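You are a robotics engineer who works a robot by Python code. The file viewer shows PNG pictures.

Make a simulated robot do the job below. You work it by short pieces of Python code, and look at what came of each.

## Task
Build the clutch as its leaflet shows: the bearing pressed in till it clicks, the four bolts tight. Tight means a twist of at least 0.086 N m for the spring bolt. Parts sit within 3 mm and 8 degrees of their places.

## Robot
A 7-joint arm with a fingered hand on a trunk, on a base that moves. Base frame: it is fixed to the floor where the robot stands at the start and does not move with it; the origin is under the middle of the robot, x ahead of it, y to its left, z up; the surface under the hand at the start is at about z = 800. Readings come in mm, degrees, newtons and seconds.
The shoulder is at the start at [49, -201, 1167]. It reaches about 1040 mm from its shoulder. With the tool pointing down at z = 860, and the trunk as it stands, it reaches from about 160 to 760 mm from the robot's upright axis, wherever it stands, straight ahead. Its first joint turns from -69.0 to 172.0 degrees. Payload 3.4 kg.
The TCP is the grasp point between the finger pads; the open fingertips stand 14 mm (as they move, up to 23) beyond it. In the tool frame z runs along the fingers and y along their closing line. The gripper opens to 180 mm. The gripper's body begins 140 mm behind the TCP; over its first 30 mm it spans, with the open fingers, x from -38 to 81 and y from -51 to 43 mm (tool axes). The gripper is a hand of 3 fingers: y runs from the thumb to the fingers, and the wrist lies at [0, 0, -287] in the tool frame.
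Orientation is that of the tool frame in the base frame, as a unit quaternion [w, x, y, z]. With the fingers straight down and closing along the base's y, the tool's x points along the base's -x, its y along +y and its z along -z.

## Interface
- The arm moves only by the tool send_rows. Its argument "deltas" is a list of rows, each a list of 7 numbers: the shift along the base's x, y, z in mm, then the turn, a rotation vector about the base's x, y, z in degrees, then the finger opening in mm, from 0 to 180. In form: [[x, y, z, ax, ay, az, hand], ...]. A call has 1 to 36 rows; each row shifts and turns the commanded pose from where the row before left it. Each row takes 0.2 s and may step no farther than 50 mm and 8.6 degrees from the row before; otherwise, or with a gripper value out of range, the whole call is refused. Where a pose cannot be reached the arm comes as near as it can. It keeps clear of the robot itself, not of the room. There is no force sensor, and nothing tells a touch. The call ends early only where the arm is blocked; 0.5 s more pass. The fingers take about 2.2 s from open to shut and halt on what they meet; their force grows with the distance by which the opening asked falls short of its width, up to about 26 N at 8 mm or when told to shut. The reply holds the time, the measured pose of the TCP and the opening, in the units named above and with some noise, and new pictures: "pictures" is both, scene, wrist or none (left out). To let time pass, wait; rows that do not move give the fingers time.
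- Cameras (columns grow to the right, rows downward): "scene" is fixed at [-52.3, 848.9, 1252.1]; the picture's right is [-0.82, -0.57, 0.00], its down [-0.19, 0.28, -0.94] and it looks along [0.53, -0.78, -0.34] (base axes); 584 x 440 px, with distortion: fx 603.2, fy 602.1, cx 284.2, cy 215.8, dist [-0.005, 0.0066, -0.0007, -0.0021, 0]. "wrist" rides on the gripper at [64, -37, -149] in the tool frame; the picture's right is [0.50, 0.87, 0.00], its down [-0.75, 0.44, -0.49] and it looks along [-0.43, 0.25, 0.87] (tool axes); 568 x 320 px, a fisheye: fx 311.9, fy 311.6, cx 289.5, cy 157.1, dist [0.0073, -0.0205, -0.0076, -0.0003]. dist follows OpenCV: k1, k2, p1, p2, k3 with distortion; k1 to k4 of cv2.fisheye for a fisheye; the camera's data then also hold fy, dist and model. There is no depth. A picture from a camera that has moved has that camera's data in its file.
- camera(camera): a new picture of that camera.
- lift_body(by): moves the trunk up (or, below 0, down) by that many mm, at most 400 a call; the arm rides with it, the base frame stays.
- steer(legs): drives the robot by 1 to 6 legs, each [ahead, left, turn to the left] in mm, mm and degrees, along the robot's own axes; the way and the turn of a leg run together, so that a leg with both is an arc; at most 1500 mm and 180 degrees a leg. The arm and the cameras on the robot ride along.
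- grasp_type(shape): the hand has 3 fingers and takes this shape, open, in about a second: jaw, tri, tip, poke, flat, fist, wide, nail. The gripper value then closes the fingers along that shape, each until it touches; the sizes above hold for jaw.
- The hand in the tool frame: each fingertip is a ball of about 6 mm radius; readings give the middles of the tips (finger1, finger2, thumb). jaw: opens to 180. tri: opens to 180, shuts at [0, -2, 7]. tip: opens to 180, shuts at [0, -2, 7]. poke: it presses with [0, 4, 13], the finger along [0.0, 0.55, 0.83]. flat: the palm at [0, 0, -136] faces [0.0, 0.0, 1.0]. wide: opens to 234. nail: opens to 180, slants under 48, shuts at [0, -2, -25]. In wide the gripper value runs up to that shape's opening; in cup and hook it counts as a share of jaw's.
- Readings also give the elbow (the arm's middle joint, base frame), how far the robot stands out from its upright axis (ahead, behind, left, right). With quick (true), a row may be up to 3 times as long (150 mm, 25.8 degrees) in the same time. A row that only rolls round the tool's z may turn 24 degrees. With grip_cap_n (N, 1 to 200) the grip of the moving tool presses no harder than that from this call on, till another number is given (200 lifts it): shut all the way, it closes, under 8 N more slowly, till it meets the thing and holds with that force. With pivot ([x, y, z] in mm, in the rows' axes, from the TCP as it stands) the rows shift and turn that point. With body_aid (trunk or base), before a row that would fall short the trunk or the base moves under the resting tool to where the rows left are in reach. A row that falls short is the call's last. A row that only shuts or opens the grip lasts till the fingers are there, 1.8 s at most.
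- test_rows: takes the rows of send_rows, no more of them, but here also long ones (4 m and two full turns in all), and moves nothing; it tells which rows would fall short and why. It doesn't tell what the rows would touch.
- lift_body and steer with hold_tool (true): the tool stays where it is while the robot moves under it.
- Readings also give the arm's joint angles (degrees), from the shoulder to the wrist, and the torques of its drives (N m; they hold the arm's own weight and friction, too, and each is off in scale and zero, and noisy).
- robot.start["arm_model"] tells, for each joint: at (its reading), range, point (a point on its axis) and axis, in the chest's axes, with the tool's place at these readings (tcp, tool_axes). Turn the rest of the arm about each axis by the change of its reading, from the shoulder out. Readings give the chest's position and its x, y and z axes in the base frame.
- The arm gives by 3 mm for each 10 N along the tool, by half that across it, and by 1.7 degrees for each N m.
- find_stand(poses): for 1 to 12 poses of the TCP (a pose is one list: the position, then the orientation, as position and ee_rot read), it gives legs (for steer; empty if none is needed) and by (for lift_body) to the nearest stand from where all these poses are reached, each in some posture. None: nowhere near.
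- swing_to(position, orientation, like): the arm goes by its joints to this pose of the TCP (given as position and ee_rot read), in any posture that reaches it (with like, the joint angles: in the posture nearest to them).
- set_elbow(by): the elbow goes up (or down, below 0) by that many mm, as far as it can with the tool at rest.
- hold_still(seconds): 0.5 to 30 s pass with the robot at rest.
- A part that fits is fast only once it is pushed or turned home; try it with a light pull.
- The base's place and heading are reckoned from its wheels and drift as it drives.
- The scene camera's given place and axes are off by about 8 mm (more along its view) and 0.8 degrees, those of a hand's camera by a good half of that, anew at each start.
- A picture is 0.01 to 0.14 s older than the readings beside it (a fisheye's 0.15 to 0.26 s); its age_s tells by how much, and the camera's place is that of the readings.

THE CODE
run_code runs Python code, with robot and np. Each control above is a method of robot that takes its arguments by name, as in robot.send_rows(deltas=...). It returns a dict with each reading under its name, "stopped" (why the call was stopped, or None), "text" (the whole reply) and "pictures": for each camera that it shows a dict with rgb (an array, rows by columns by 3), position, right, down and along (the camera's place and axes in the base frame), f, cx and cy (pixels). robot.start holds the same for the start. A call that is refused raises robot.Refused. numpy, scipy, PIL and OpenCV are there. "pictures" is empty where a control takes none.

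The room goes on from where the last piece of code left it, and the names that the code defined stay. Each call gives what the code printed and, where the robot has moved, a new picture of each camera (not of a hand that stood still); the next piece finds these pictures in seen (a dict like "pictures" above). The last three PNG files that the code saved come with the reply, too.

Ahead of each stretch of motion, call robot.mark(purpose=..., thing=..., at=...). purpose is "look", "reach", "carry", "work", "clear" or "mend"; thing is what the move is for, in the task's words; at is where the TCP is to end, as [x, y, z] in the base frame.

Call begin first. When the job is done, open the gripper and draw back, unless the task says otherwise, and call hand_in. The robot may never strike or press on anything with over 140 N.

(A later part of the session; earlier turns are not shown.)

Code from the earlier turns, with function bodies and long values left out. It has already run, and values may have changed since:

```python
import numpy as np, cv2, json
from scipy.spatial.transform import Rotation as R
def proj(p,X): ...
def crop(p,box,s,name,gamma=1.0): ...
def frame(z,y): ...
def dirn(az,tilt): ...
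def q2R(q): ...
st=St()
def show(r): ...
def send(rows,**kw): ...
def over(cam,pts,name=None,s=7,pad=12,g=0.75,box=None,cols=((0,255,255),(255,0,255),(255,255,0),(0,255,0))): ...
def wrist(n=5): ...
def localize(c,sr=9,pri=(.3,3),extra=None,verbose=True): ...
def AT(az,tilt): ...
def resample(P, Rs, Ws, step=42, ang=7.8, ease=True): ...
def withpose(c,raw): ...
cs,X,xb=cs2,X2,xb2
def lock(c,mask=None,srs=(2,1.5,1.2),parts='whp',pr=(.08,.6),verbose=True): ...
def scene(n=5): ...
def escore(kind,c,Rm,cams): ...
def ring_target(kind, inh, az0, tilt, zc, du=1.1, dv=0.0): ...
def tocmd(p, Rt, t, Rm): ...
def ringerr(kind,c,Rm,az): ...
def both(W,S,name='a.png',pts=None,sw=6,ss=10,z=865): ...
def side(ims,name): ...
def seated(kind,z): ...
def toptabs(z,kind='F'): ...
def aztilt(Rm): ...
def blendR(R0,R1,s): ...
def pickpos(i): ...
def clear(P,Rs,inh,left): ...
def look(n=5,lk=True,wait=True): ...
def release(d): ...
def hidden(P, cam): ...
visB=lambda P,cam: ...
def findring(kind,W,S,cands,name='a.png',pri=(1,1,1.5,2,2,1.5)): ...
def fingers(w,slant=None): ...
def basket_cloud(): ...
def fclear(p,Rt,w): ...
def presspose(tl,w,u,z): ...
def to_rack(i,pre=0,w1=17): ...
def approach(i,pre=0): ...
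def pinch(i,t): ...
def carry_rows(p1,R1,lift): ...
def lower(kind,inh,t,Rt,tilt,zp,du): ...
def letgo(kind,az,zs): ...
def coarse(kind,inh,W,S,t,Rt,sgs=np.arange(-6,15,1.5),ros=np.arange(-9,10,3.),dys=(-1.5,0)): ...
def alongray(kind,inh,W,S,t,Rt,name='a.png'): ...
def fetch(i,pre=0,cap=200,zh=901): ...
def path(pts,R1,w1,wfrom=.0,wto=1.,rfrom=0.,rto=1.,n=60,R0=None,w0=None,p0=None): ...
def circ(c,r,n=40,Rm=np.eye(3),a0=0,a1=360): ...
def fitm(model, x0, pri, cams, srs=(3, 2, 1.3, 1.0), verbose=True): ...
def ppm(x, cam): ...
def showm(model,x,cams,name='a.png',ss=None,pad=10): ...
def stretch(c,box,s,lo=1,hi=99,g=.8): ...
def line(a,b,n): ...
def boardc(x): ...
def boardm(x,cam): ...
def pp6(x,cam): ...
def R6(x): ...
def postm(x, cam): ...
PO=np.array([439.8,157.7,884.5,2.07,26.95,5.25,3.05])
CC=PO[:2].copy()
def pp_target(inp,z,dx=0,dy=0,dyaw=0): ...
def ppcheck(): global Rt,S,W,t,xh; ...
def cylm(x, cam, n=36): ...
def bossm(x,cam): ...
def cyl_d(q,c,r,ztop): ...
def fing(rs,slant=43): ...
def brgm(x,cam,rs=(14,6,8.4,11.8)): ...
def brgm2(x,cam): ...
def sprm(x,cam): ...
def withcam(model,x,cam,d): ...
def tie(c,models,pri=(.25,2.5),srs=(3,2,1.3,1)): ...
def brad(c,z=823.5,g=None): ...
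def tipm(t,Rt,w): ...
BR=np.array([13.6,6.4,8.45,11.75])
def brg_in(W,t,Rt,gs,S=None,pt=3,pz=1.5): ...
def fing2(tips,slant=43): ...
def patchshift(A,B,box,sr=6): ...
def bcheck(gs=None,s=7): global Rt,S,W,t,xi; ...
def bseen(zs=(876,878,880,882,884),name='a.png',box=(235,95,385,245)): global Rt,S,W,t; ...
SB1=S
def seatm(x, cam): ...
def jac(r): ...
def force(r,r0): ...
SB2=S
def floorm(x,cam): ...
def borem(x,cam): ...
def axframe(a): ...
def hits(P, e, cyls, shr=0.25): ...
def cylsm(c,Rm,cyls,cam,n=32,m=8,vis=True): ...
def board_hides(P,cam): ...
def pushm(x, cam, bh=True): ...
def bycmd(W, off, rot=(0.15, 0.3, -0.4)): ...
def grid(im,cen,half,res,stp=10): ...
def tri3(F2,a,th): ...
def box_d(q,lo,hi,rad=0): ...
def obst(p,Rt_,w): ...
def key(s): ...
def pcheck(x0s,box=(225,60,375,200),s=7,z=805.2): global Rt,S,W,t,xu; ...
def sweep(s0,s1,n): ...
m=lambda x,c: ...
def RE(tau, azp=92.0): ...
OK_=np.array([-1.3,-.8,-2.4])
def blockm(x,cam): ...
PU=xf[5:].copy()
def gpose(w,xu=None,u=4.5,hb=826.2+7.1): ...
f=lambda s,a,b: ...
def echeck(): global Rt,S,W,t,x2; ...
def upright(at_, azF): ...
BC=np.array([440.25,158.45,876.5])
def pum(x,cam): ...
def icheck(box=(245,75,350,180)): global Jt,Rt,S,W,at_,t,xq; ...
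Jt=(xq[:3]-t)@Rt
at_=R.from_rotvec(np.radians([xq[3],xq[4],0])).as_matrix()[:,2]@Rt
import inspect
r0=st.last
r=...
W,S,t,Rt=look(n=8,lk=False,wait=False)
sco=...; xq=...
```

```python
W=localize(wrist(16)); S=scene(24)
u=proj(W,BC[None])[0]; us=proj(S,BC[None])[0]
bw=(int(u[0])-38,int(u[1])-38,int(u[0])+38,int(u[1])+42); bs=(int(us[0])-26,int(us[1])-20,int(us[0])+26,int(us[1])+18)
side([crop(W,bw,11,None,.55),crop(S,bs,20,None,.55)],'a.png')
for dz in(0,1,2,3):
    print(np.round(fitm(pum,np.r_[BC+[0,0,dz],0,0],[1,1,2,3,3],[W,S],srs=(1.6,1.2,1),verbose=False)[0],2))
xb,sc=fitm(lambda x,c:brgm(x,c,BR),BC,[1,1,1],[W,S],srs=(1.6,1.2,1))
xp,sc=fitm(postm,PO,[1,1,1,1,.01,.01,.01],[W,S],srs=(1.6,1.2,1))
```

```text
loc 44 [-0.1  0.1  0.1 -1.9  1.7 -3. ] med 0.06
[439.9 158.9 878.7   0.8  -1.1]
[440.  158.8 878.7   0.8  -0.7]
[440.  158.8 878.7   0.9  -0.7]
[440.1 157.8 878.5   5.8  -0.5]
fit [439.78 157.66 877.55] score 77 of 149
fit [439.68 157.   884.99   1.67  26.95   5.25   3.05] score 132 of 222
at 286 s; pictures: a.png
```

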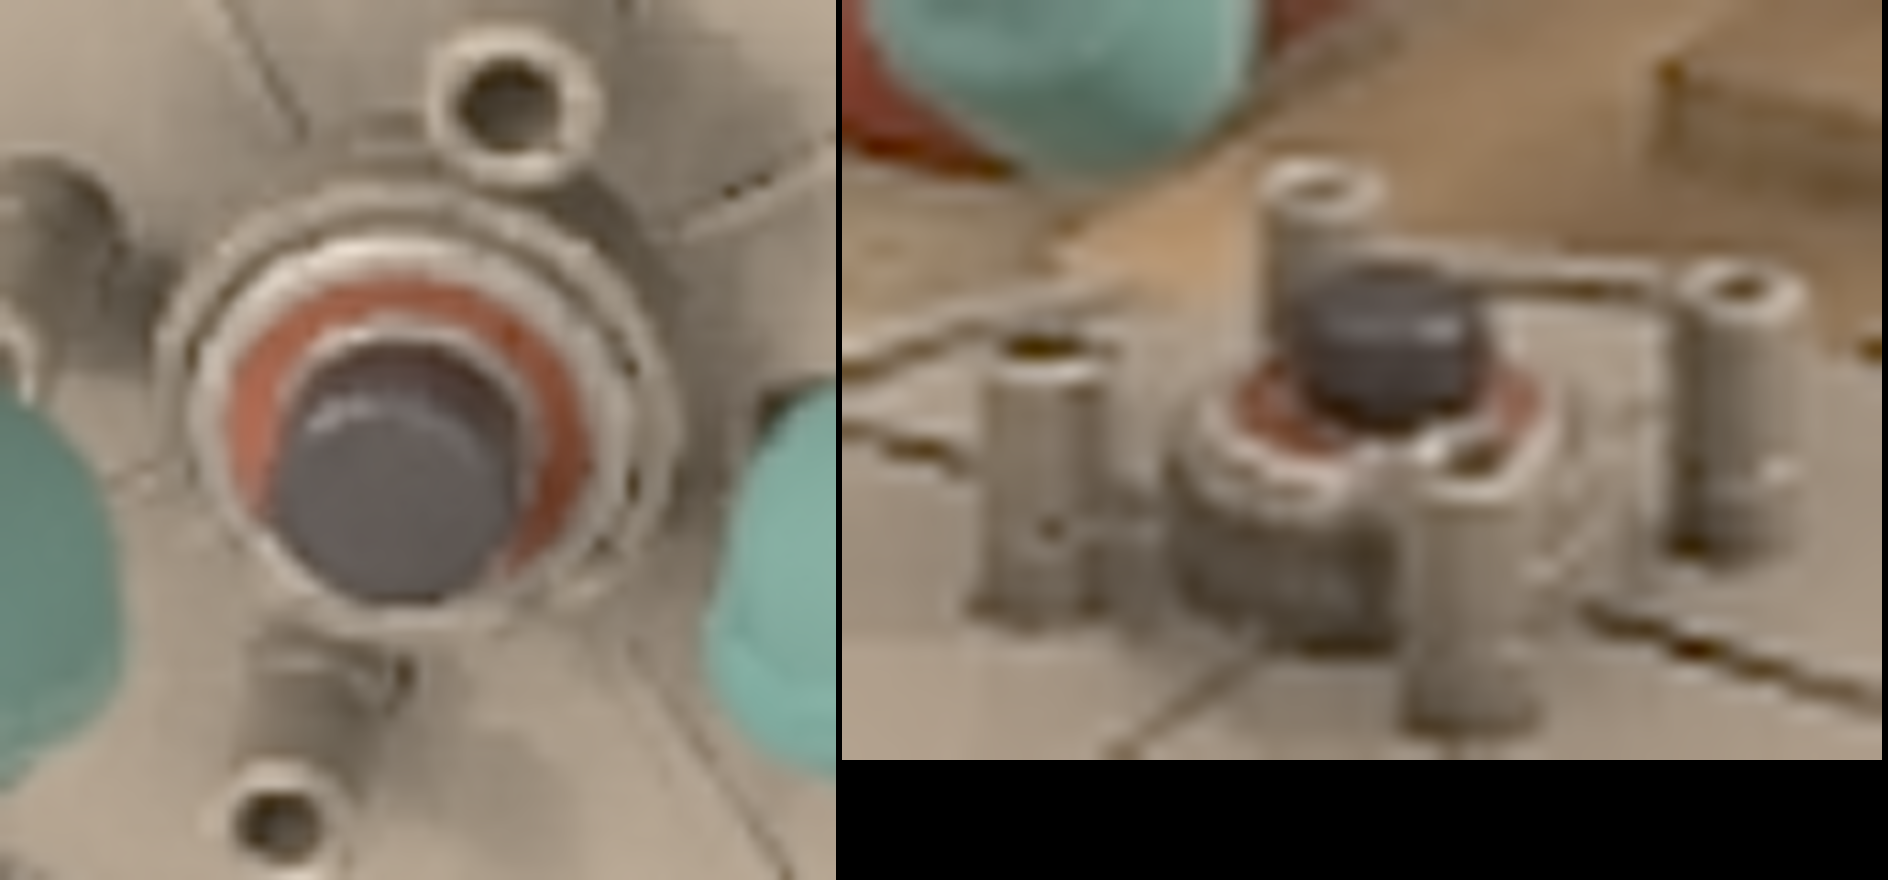

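```python
SP5=S; WP5=W
side([crop(c,bs,12,None,.55) for c in(SB1,SB2,S)],'a.png')
print(bs)
for nm,c in(('SB1',SB1),('SB2',SB2),('S',S)):
    print(nm,np.round(fitm(lambda x,c_:brgm(np.r_[BC[:2],x],c_,BR),[877],[2],[c],srs=(1.6,1.2,1),verbose=False)[0],2), np.round(fitm(lambda x,c_:postm(np.r_[PO[:2],x,PO[3:]],c_),[884.5],[2],[c],srs=(1.6,1.2,1),verbose=False)[0],2))
b=(bs[0]+15,bs[1]+19,bs[0]+24,bs[1]+29)
print(patchshift(SB2,S,b,3),patchshift(SB1,S,b,3))
```

```text
(244, 238, 296, 276)
SB1 [877.] [884.]
SB2 [876.2] [885.]
S [877.8] [885.4]
(array([-3, -1]), np.float32(0.65371054)) (array([0.7, 1.2]), np.float32(0.76981735))
at 286 s; pictures: a.png
```

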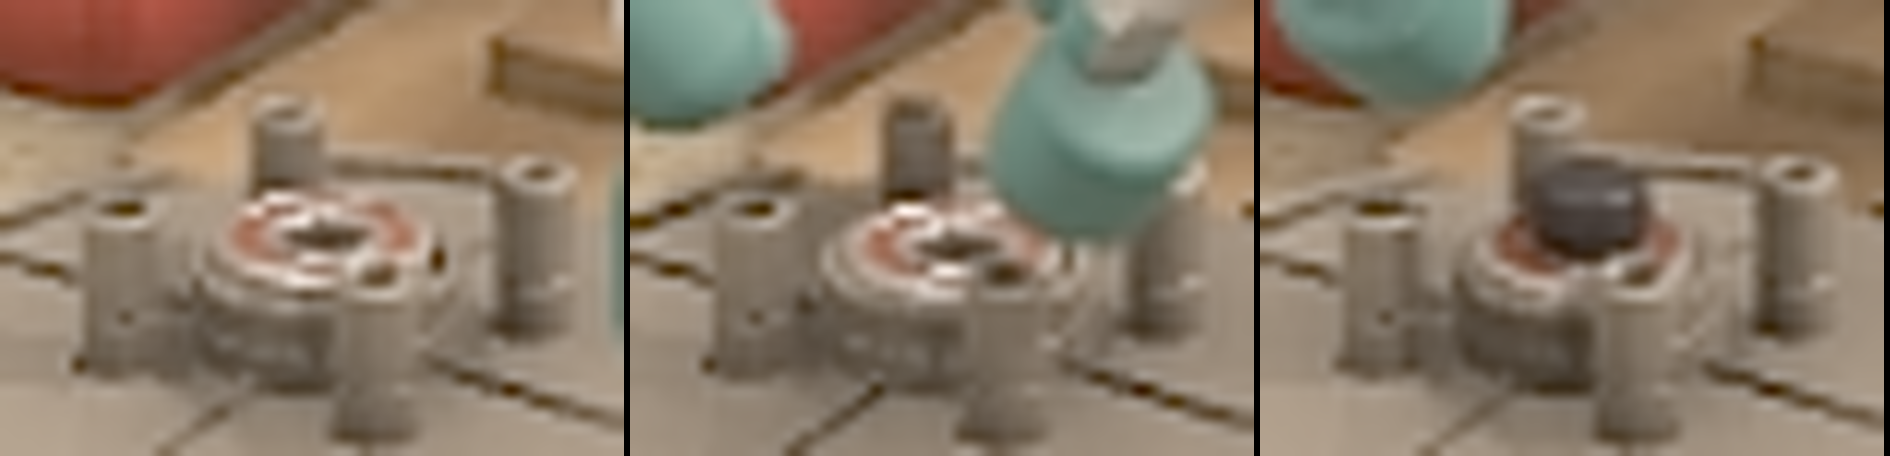

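```python
def red(c):
    a=c['rgb'].astype(float); return np.clip(a[...,0]/np.maximum(a[...,1],1)-1.2,0,1)
for nm,c in(('SB1',SB1),('SB2',SB2),('S',S)):
    rr=red(c)[bs[1]+14:bs[1]+27,bs[0]+17:bs[0]+22]; yy=np.arange(rr.shape[0])[:,None]; print(nm,(rr*yy).sum()/rr.sum())
xs=np.r_[BC,0,0]
ims=[]
for x in(xs,np.r_[440,158.8,878.7,0,0]):
    ims.append(over(S,[circ(x[:3]+[0,0,PU[1]],PU[0],24)[0],circ(x[:3],PU[0],24)[0][proj(S,circ(x[:3],PU[0],24)[0])[:,1]>proj(S,x[None,:3])[0,1]],circ(BC,11.8,24)[0]],s=24,g=.55,box=(256,246,286,270)))
side(ims,'a.png')
ims=[]
for x in(np.r_[439.9,157.8,877,0,0],np.r_[440,158.8,878.7,0,0]):
    ims.append(over(W,[circ(x[:3]+[0,0,PU[1]],PU[0],24)[0],circ(x[:3],PU[0],24)[0],circ([439.8,157.7,877],11.8,24)[0]],s=14,g=.55,box=(bw[0]+10,bw[1]+10,bw[2]-10,bw[3]-10)))
side(ims,'b.png')
```

```text
SB1 5.095223142726052
SB2 4.785511676557733
S 5.735145332712438
at 286 s; pictures: a.png, b.png
```

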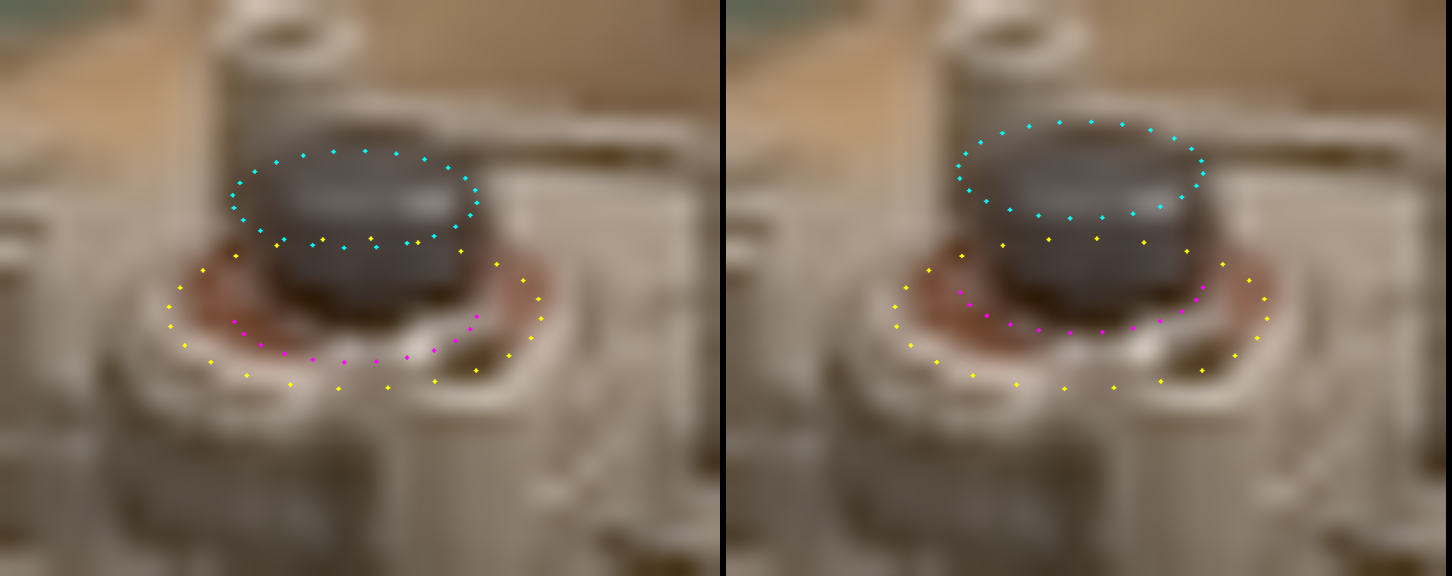

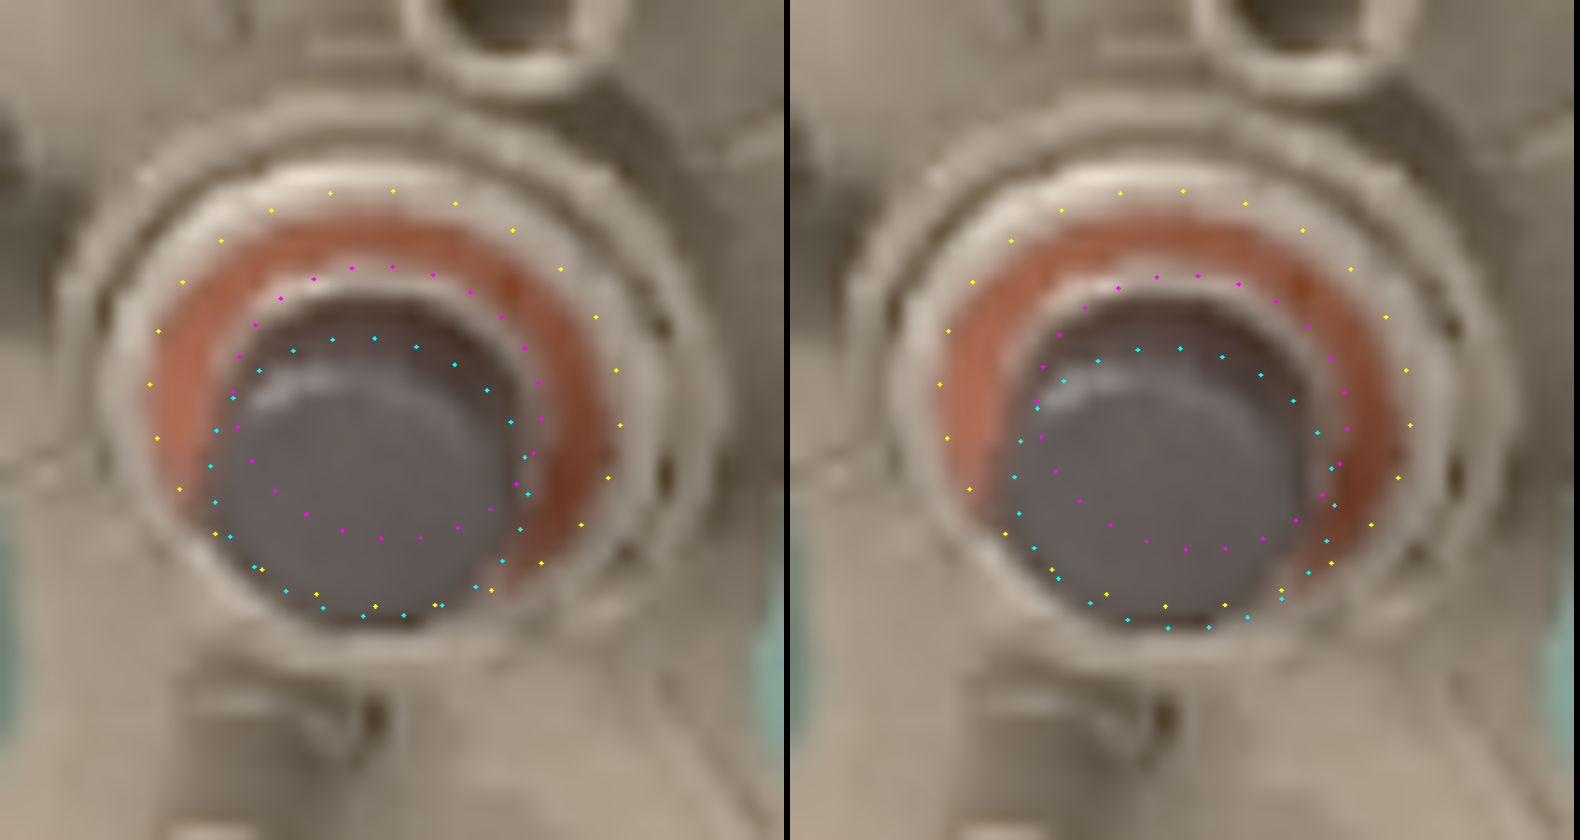

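```python
SPR=np.array([(401.4,-4.8),(403.1,-44.8),(404.7,-84.8),(406.4,-124.9)])
R1=AT(-62,0); p1=np.r_[SPR[0],862]-OK_
P,Rs,Ws=path([np.array([425,70,945.]),np.r_[p1[:2],925],p1],R1,26,wfrom=0,wto=.6,rto=.85)
rows=resample(P,Rs,Ws,step=30); print(len(rows)); print(robot.test_rows(deltas=rows)['text'][:300])
robot.mark(purpose='reach',thing='spring',at=(p1+[0,0,-22]).tolist())
r=send(rows,pictures='none')
W,S,t,Rt=look(n=8,wait=False)
c=np.r_[SPR[0],838.8]
side([over(W,[circ(c,8.2,24)[0],circ(c,5.6,24)[0],circ(c-[0,0,23],8.2,24)[0]],s=10,g=.6,pad=25),over(S,[circ(c,8.2,24)[0],circ(c-[0,0,23],8.2,24)[0]],s=14,g=.6,pad=20)],'a.png')
```

```text
18
would fall short: row 17 (row 17: joint 2, 6 at its end (1 is at the shoulder); short by 18.0 mm and 4.0 degrees; another posture of the arm reaches the last pose; with body_aid the robot looks for a place from which the rows are in reach)
fingertips at the last pose, as now bent (base frame): [[387
t 289.4 pos [405.1, 0.7, 894.4] dp [ 2.4  4.7 30. ] dR [ 3.4  1.4 -2.5] w 24.9 q [ 110.  -23. -144.  107.   98. -116.    6.]  
localize: too few 2
lock [0. 0. 0. 0. 0. 0.]
tcp map [407.8  -2.5 892.8] minus cmd [ 5.1  1.5 28.4] rot [ 3.4  1.2 -2.7]
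at 289 s; pictures: scene, wrist, a.png
```

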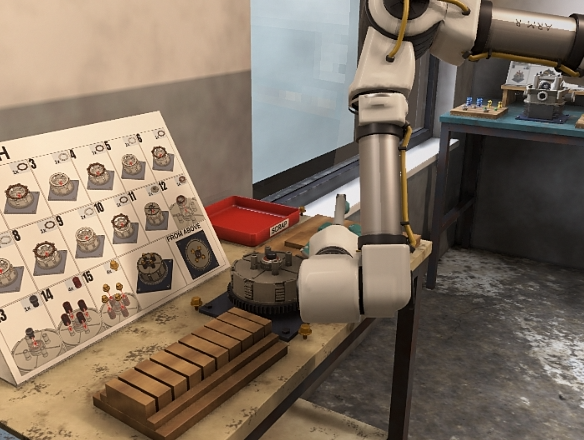

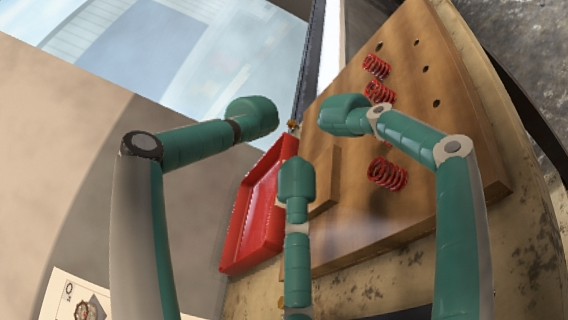

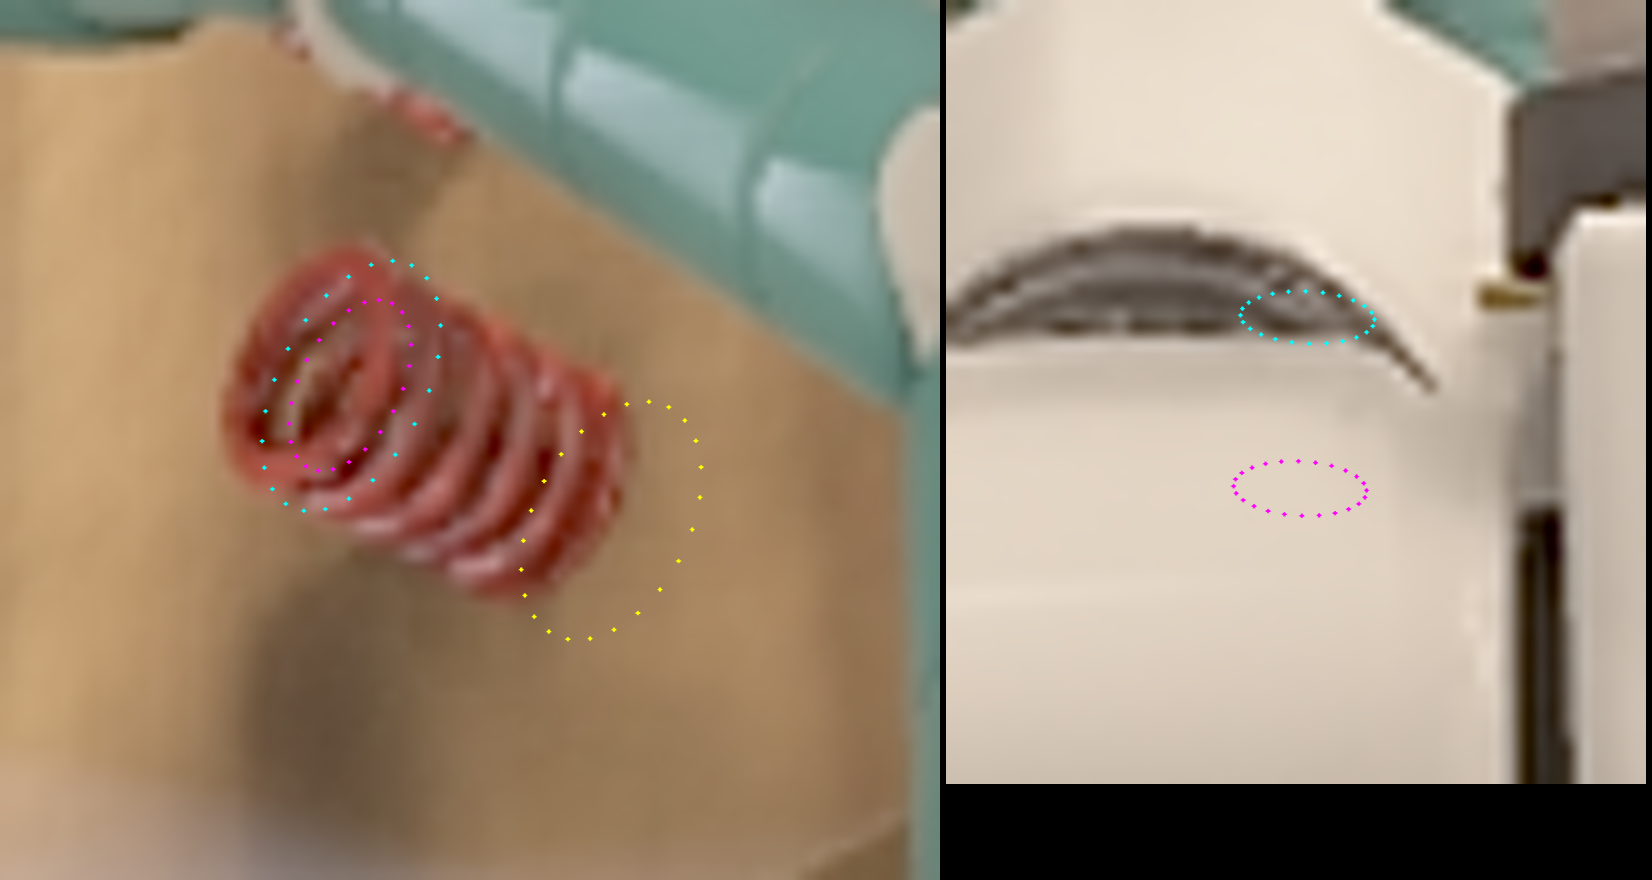

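```python
print(r['text'])
print(robot.test_rows(deltas=[[0,0,0,0,0,0,26]])['text'])
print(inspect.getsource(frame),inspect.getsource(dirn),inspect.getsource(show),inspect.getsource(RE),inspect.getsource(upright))
print(np.round(rows[-3:],2), st.p, np.round(AT(-62,90),3))
S=scene(8); side([crop(SP5,(150,180,440,420),3,None,.7),crop(S,(150,180,440,420),3,None,.7)],'a.png')
```

```text
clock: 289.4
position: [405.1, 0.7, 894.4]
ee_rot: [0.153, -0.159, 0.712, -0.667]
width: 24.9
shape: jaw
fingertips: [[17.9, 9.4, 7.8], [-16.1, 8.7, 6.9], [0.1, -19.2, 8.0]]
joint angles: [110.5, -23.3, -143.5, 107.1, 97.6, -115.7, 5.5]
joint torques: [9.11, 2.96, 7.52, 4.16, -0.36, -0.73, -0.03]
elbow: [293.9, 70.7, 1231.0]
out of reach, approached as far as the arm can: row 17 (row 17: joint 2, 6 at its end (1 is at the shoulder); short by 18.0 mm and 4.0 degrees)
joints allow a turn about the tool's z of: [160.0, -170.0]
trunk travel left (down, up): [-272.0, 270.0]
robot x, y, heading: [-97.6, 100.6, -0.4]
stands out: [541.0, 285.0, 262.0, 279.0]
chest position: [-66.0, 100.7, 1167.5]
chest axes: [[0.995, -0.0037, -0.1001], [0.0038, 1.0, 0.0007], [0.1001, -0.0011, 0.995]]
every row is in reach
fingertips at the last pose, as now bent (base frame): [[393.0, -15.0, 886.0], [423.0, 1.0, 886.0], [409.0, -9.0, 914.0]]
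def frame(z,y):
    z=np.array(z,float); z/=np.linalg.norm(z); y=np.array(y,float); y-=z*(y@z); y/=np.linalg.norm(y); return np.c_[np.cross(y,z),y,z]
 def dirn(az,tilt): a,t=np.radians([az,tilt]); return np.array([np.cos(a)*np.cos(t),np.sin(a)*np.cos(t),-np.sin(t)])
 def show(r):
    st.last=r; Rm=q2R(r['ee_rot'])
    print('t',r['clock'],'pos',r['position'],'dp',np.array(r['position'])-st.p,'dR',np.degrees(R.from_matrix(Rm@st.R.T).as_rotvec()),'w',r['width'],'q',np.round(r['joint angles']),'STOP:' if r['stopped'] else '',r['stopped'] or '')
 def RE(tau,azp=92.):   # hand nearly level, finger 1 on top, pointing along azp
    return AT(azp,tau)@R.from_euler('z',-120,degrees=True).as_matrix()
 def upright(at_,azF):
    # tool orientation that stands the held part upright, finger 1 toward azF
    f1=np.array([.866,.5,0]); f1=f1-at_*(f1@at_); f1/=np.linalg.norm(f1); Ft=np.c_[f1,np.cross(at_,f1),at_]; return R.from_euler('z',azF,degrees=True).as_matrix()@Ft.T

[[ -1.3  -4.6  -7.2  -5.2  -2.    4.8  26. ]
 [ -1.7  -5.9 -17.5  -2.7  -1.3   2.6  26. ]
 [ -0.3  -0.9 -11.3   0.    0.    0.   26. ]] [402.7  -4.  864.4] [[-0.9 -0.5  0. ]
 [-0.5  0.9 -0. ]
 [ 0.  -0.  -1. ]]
at 289 s; pictures: scene, wrist, a.png
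```

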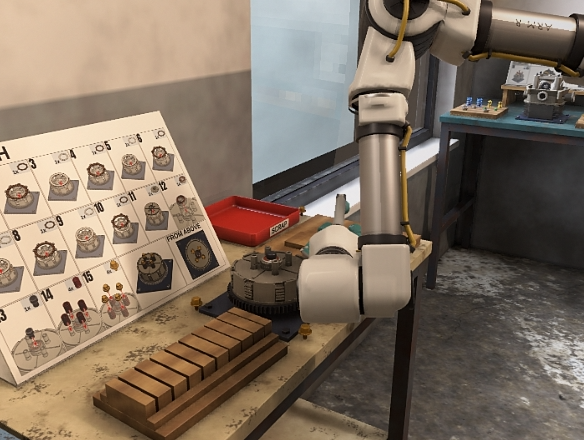

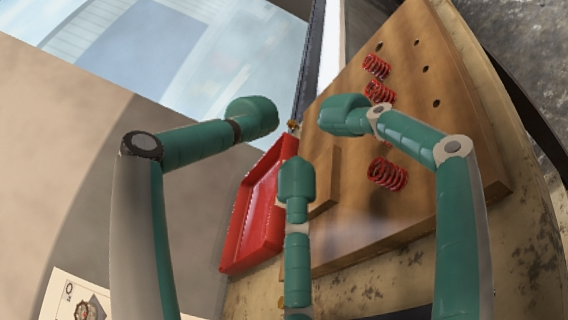

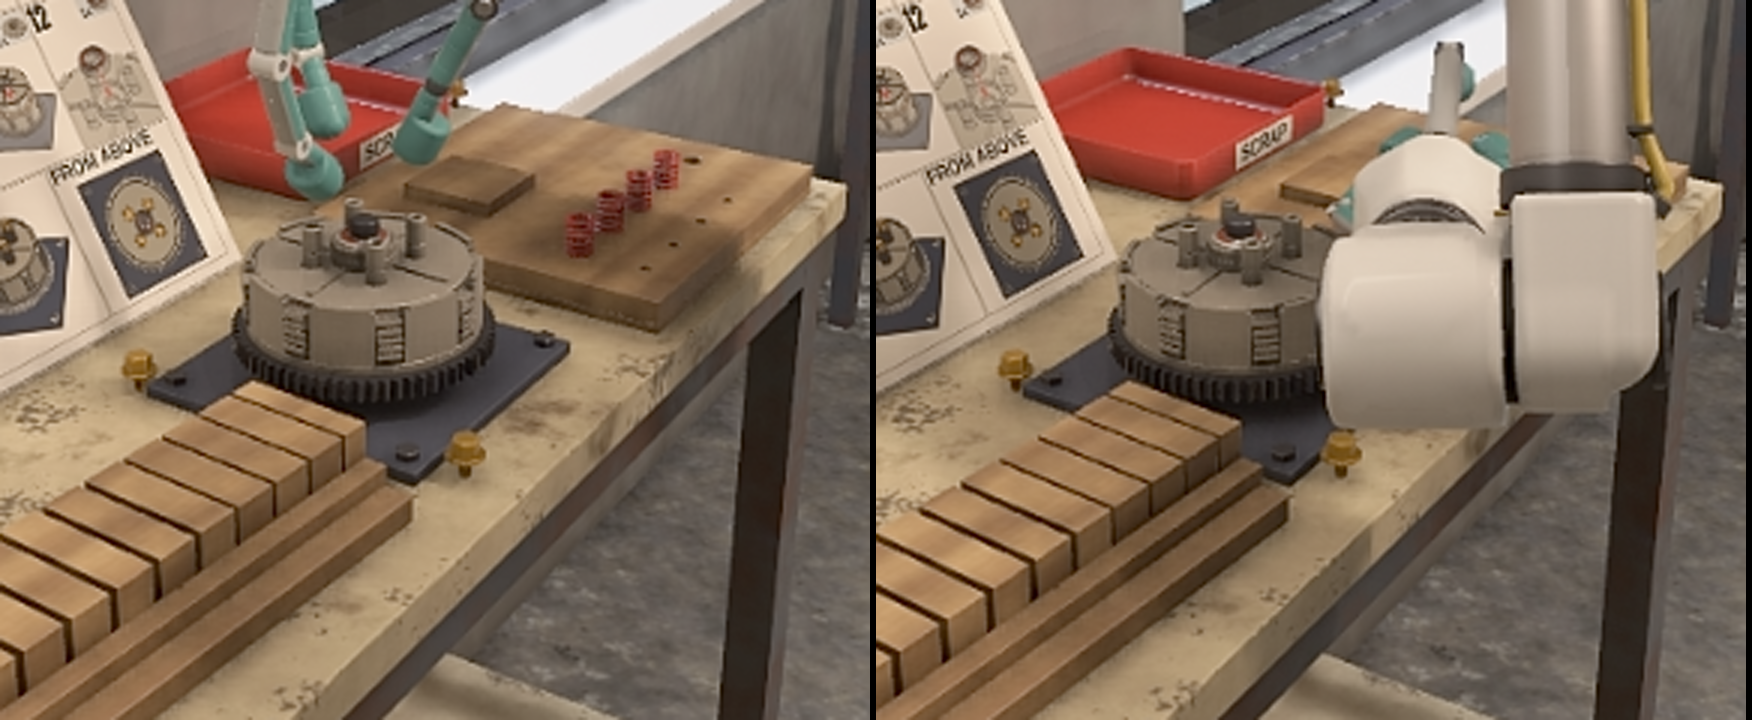

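```python
import re,ast
def tipsof(row):
    tx=robot.test_rows(deltas=[row])['text']; return np.array(ast.literal_eval(re.search(r'base frame\): (\[\[.*\]\])',tx).group(1)))
rng=np.random.default_rng(0); T=[]
for k in range(10):
    d=np.array([k*.1,k*.1,k*.1+1]); T.append(tipsof([*d.tolist(),0,0,0,26])-d)
T=np.array(T); print(np.round(T.mean(0),2),np.round(T.std(0),2))
tp=np.array(r['fingertips']); Rm=q2R(r['ee_rot']); print(np.array(r['position'])+tp@Rm.T)
# rotated tests give the TCP itself: a half turn about an axis mirrors the tips through it
Z=Rm[:,2]; T2=[]
for k in range(10):
    d=np.array([k*.1,k*.1,k*.1+1]); T2.append([tipsof([*d.tolist(),*(ax*180).tolist(),26])-d for ax in np.eye(3)])
T2=np.array(T2).mean(0); c=(T.mean(0)+T2.sum(0))/4; print(np.round(c,2))
```

```text
[[393.1 -14.8 885.9]
 [423.4   0.7 886.2]
 [409.1  -9.2 914. ]] [[0.3 0.3 0.3]
 [0.3 0.3 0.3]
 [0.3 0.3 0.3]]
[[392.1 -13.5 884.4]
 [422.4   1.9 885.4]
 [408.9  -7.7 913. ]]
[[405.2  -0.8 895.5]
 [405.2  -0.8 895.5]
 [405.2  -0.8 895.5]]
at 289 s; pictures: scene, wrist
```

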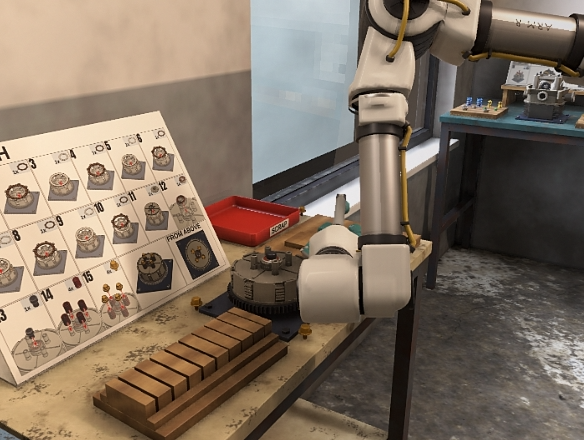

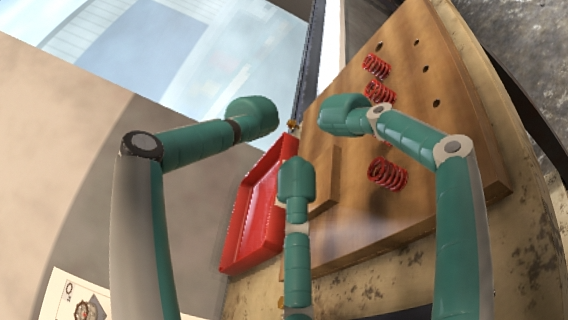

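```python
st.p=np.array([405.1,0.7,894.4])-[-1,-2.3,2.6]; st.R=R.from_rotvec(np.radians([-.3,-.05,.2])).as_matrix()@q2R(r['ee_rot']); st.w=26
_send0=send
def send(rows,check=True,**kw):
    if check and len(rows)<=36 and 'pivot' not in kw:
        tx=robot.test_rows(deltas=rows)['text']
        if not tx.startswith('every row'): print(tx); raise RuntimeError('test failed; nothing moved')
    n=0
    for i in range(0,len(rows),36):
        r=_send0(rows[i:i+36],**kw)
        if 'out of reach' in r['text']: print(r['text']); raise RuntimeError('fell short')
    return r
DN=lambda az:AT(az,90)
R1=DN(-62); p1=np.r_[SPR[0],864]-OK_
P,Rs,Ws=path([np.r_[p1[:2],912],np.r_[p1[:2],905],p1],R1,26,rto=.8)
rows=resample(P,Rs,Ws,step=30); print(len(rows),np.round(R1,2))
robot.mark(purpose='mend',thing='spring',at=p1.tolist())
r=send(rows,pictures='none')
W,S,t,Rt=look(n=8,wait=False)
c=np.r_[SPR[0],838.8]
side([over(W,[circ(c,8.2,24)[0],circ(c,5.6,24)[0],circ(c-[0,0,23],8.2,24)[0]],s=10,g=.6,pad=25),over(S,[circ(c,8.2,24)[0],circ(c-[0,0,23],8.2,24)[0]],s=14,g=.6,pad=20)],'a.png')
```

```text
13 [[-0.9 -0.5  0. ]
 [-0.5  0.9 -0. ]
 [ 0.  -0.  -1. ]]
t 292.4 pos [402.3, -7.1, 870.2] dp [-0.4 -3.1  3.8] dR [-0.   0.6 -0.5] w 24.9 q [ 118.   38. -117.  125.   98.  -70.  -37.]  
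loc 5 [ 0.   0.   0.  -0.8 -1.7  0.8] med 0.19
lock [-0.01 -0.01 -0.02  0.22 -0.19 -0.57]
tcp map [400.9  -6.3 867.6] minus cmd [-1.8 -2.3  1.2] rot [-0.1  0.6 -0.4]
at 292 s; pictures: scene, wrist, a.png
```

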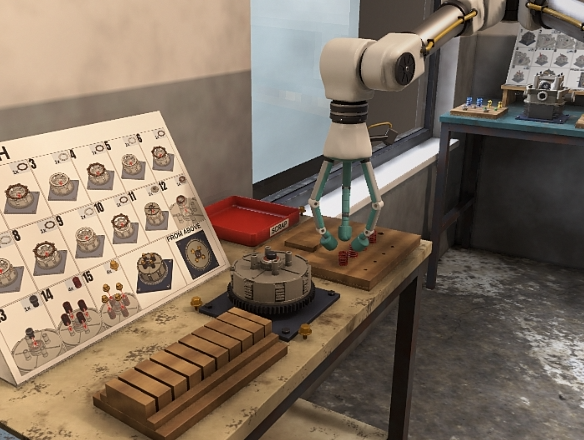

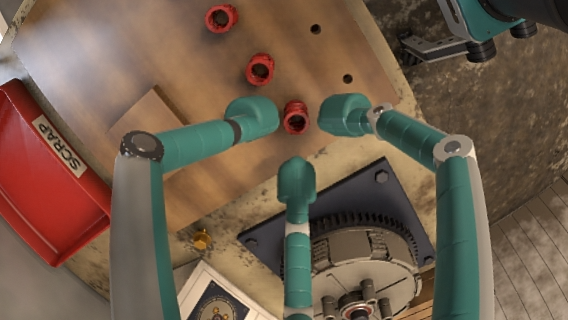

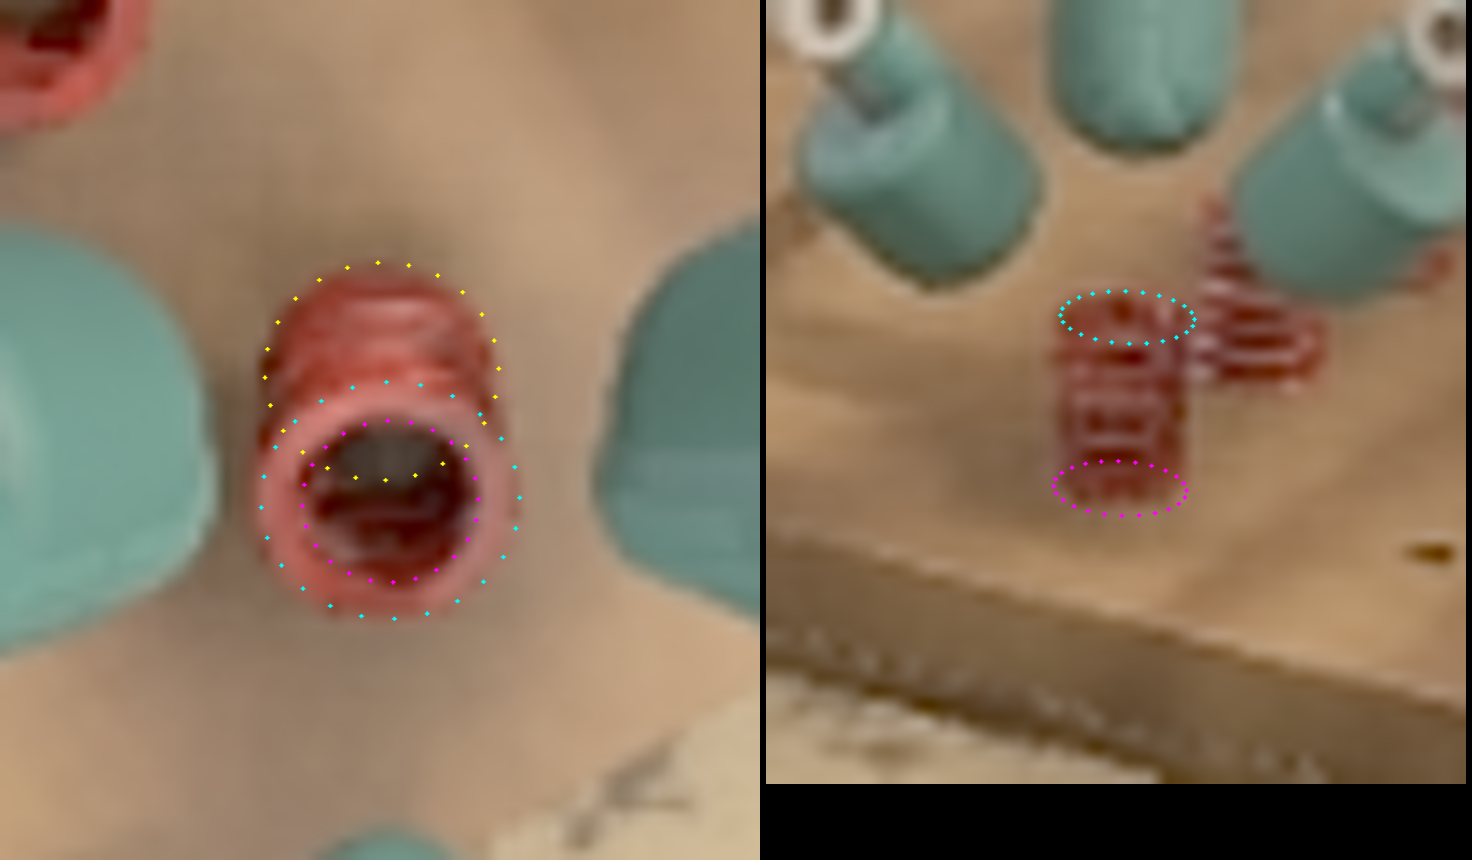

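```python
def rowm(ks):
    def m(x,cam):
        a=np.radians(x[3]); d=np.array([np.cos(a),np.sin(a),0]); o=[circ(x[:3]+d*40*k,r_,24) for k in ks for r_ in x[4:6]]
        return np.vstack([a for a,b in o]),np.vstack([b for a,b in o]),np.ones(48*len(ks))
    return m
xs,sc=fitm(rowm([0,1,2]),[*SPR[0],838.8,-87.6,8.2,5.6],[3,3,3,1,.3,.3],[W])
print('spring top in tool',(xs[:3]-t)@Rt)
showm(rowm([0,1,2]),xs,[W],ss=[10])
cs['C1']=W
```

```text
fit [401.63  -4.99 838.88 -88.2    8.16   5.84] score 82 of 111
spring top in tool [-1.5  0.7 28.7]
at 292 s; pictures: a.png
```

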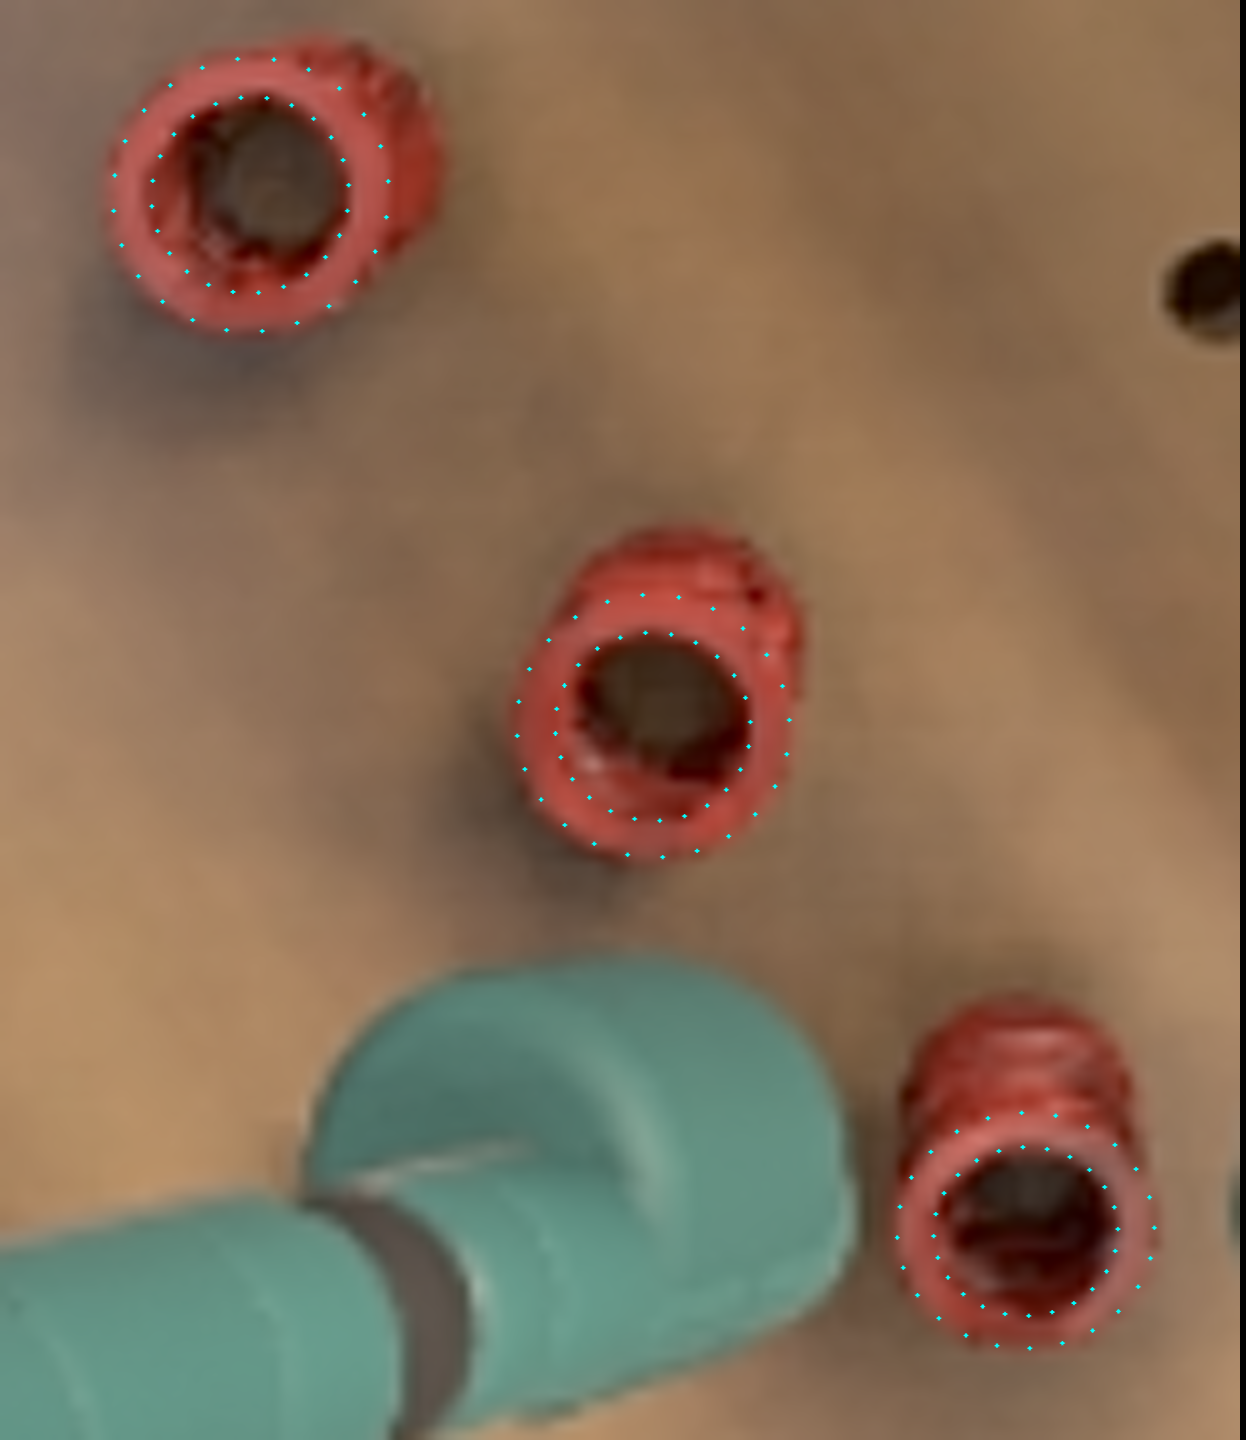

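```python
OS=t-st.p; FC=np.array([.1,.8,0]); Rdn=R.from_rotvec(np.radians([0,-.4,0])).as_matrix()@st.R
pg=st.p+(xs[:3]-Rt@(FC+[0,0,0.])-t); print(pg-st.p)
robot.mark(purpose='reach',thing='spring',at=pg.tolist())
P,Rs,Ws=path([pg+[0,0,15],pg],Rdn,26); r=send(resample(P,Rs,Ws,step=10),pictures='none')
W,S,t,Rt=look(n=8,wait=False)
x2,sc=fitm(rowm([0,1,2]),xs,[3,3,3,1,.01,.01],[W]); print('spring top in tool',(x2[:3]-t)@Rt)
us=proj(S,xs[None,:3])[0].astype(int)
side([crop(W,(255,105,345,195),10,None,.6),crop(S,(us[0]-28,us[1]-25,us[0]+28,us[1]+25),16,None,.6)],'a.png')
```

```text
[  1.2   0.6 -28.7]
t 293.5 pos [401.5, -7.0, 841.1] dp [-2.4 -3.6  3.4] dR [ 0.4  0.6 -0.5] w 24.9 q [ 116.   38. -119.  125.   95.  -68.  -36.]  
loc 5 [ 0.  -0.   0.2 -0.5 -2.5  1.1] med 0.20
lock [ 0.01 -0.    0.01 -0.03 -0.01  0.71]
tcp map [402.4  -7.6 841. ] minus cmd [-1.5 -4.2  3.3] rot [0.1 0.7 0.5]
fit [400.86  -5.06 840.72 -87.67   8.16   5.84] score 26 of 52
spring top in tool [0.1 2.9 0.2]
at 293 s; pictures: scene, wrist, a.png
```

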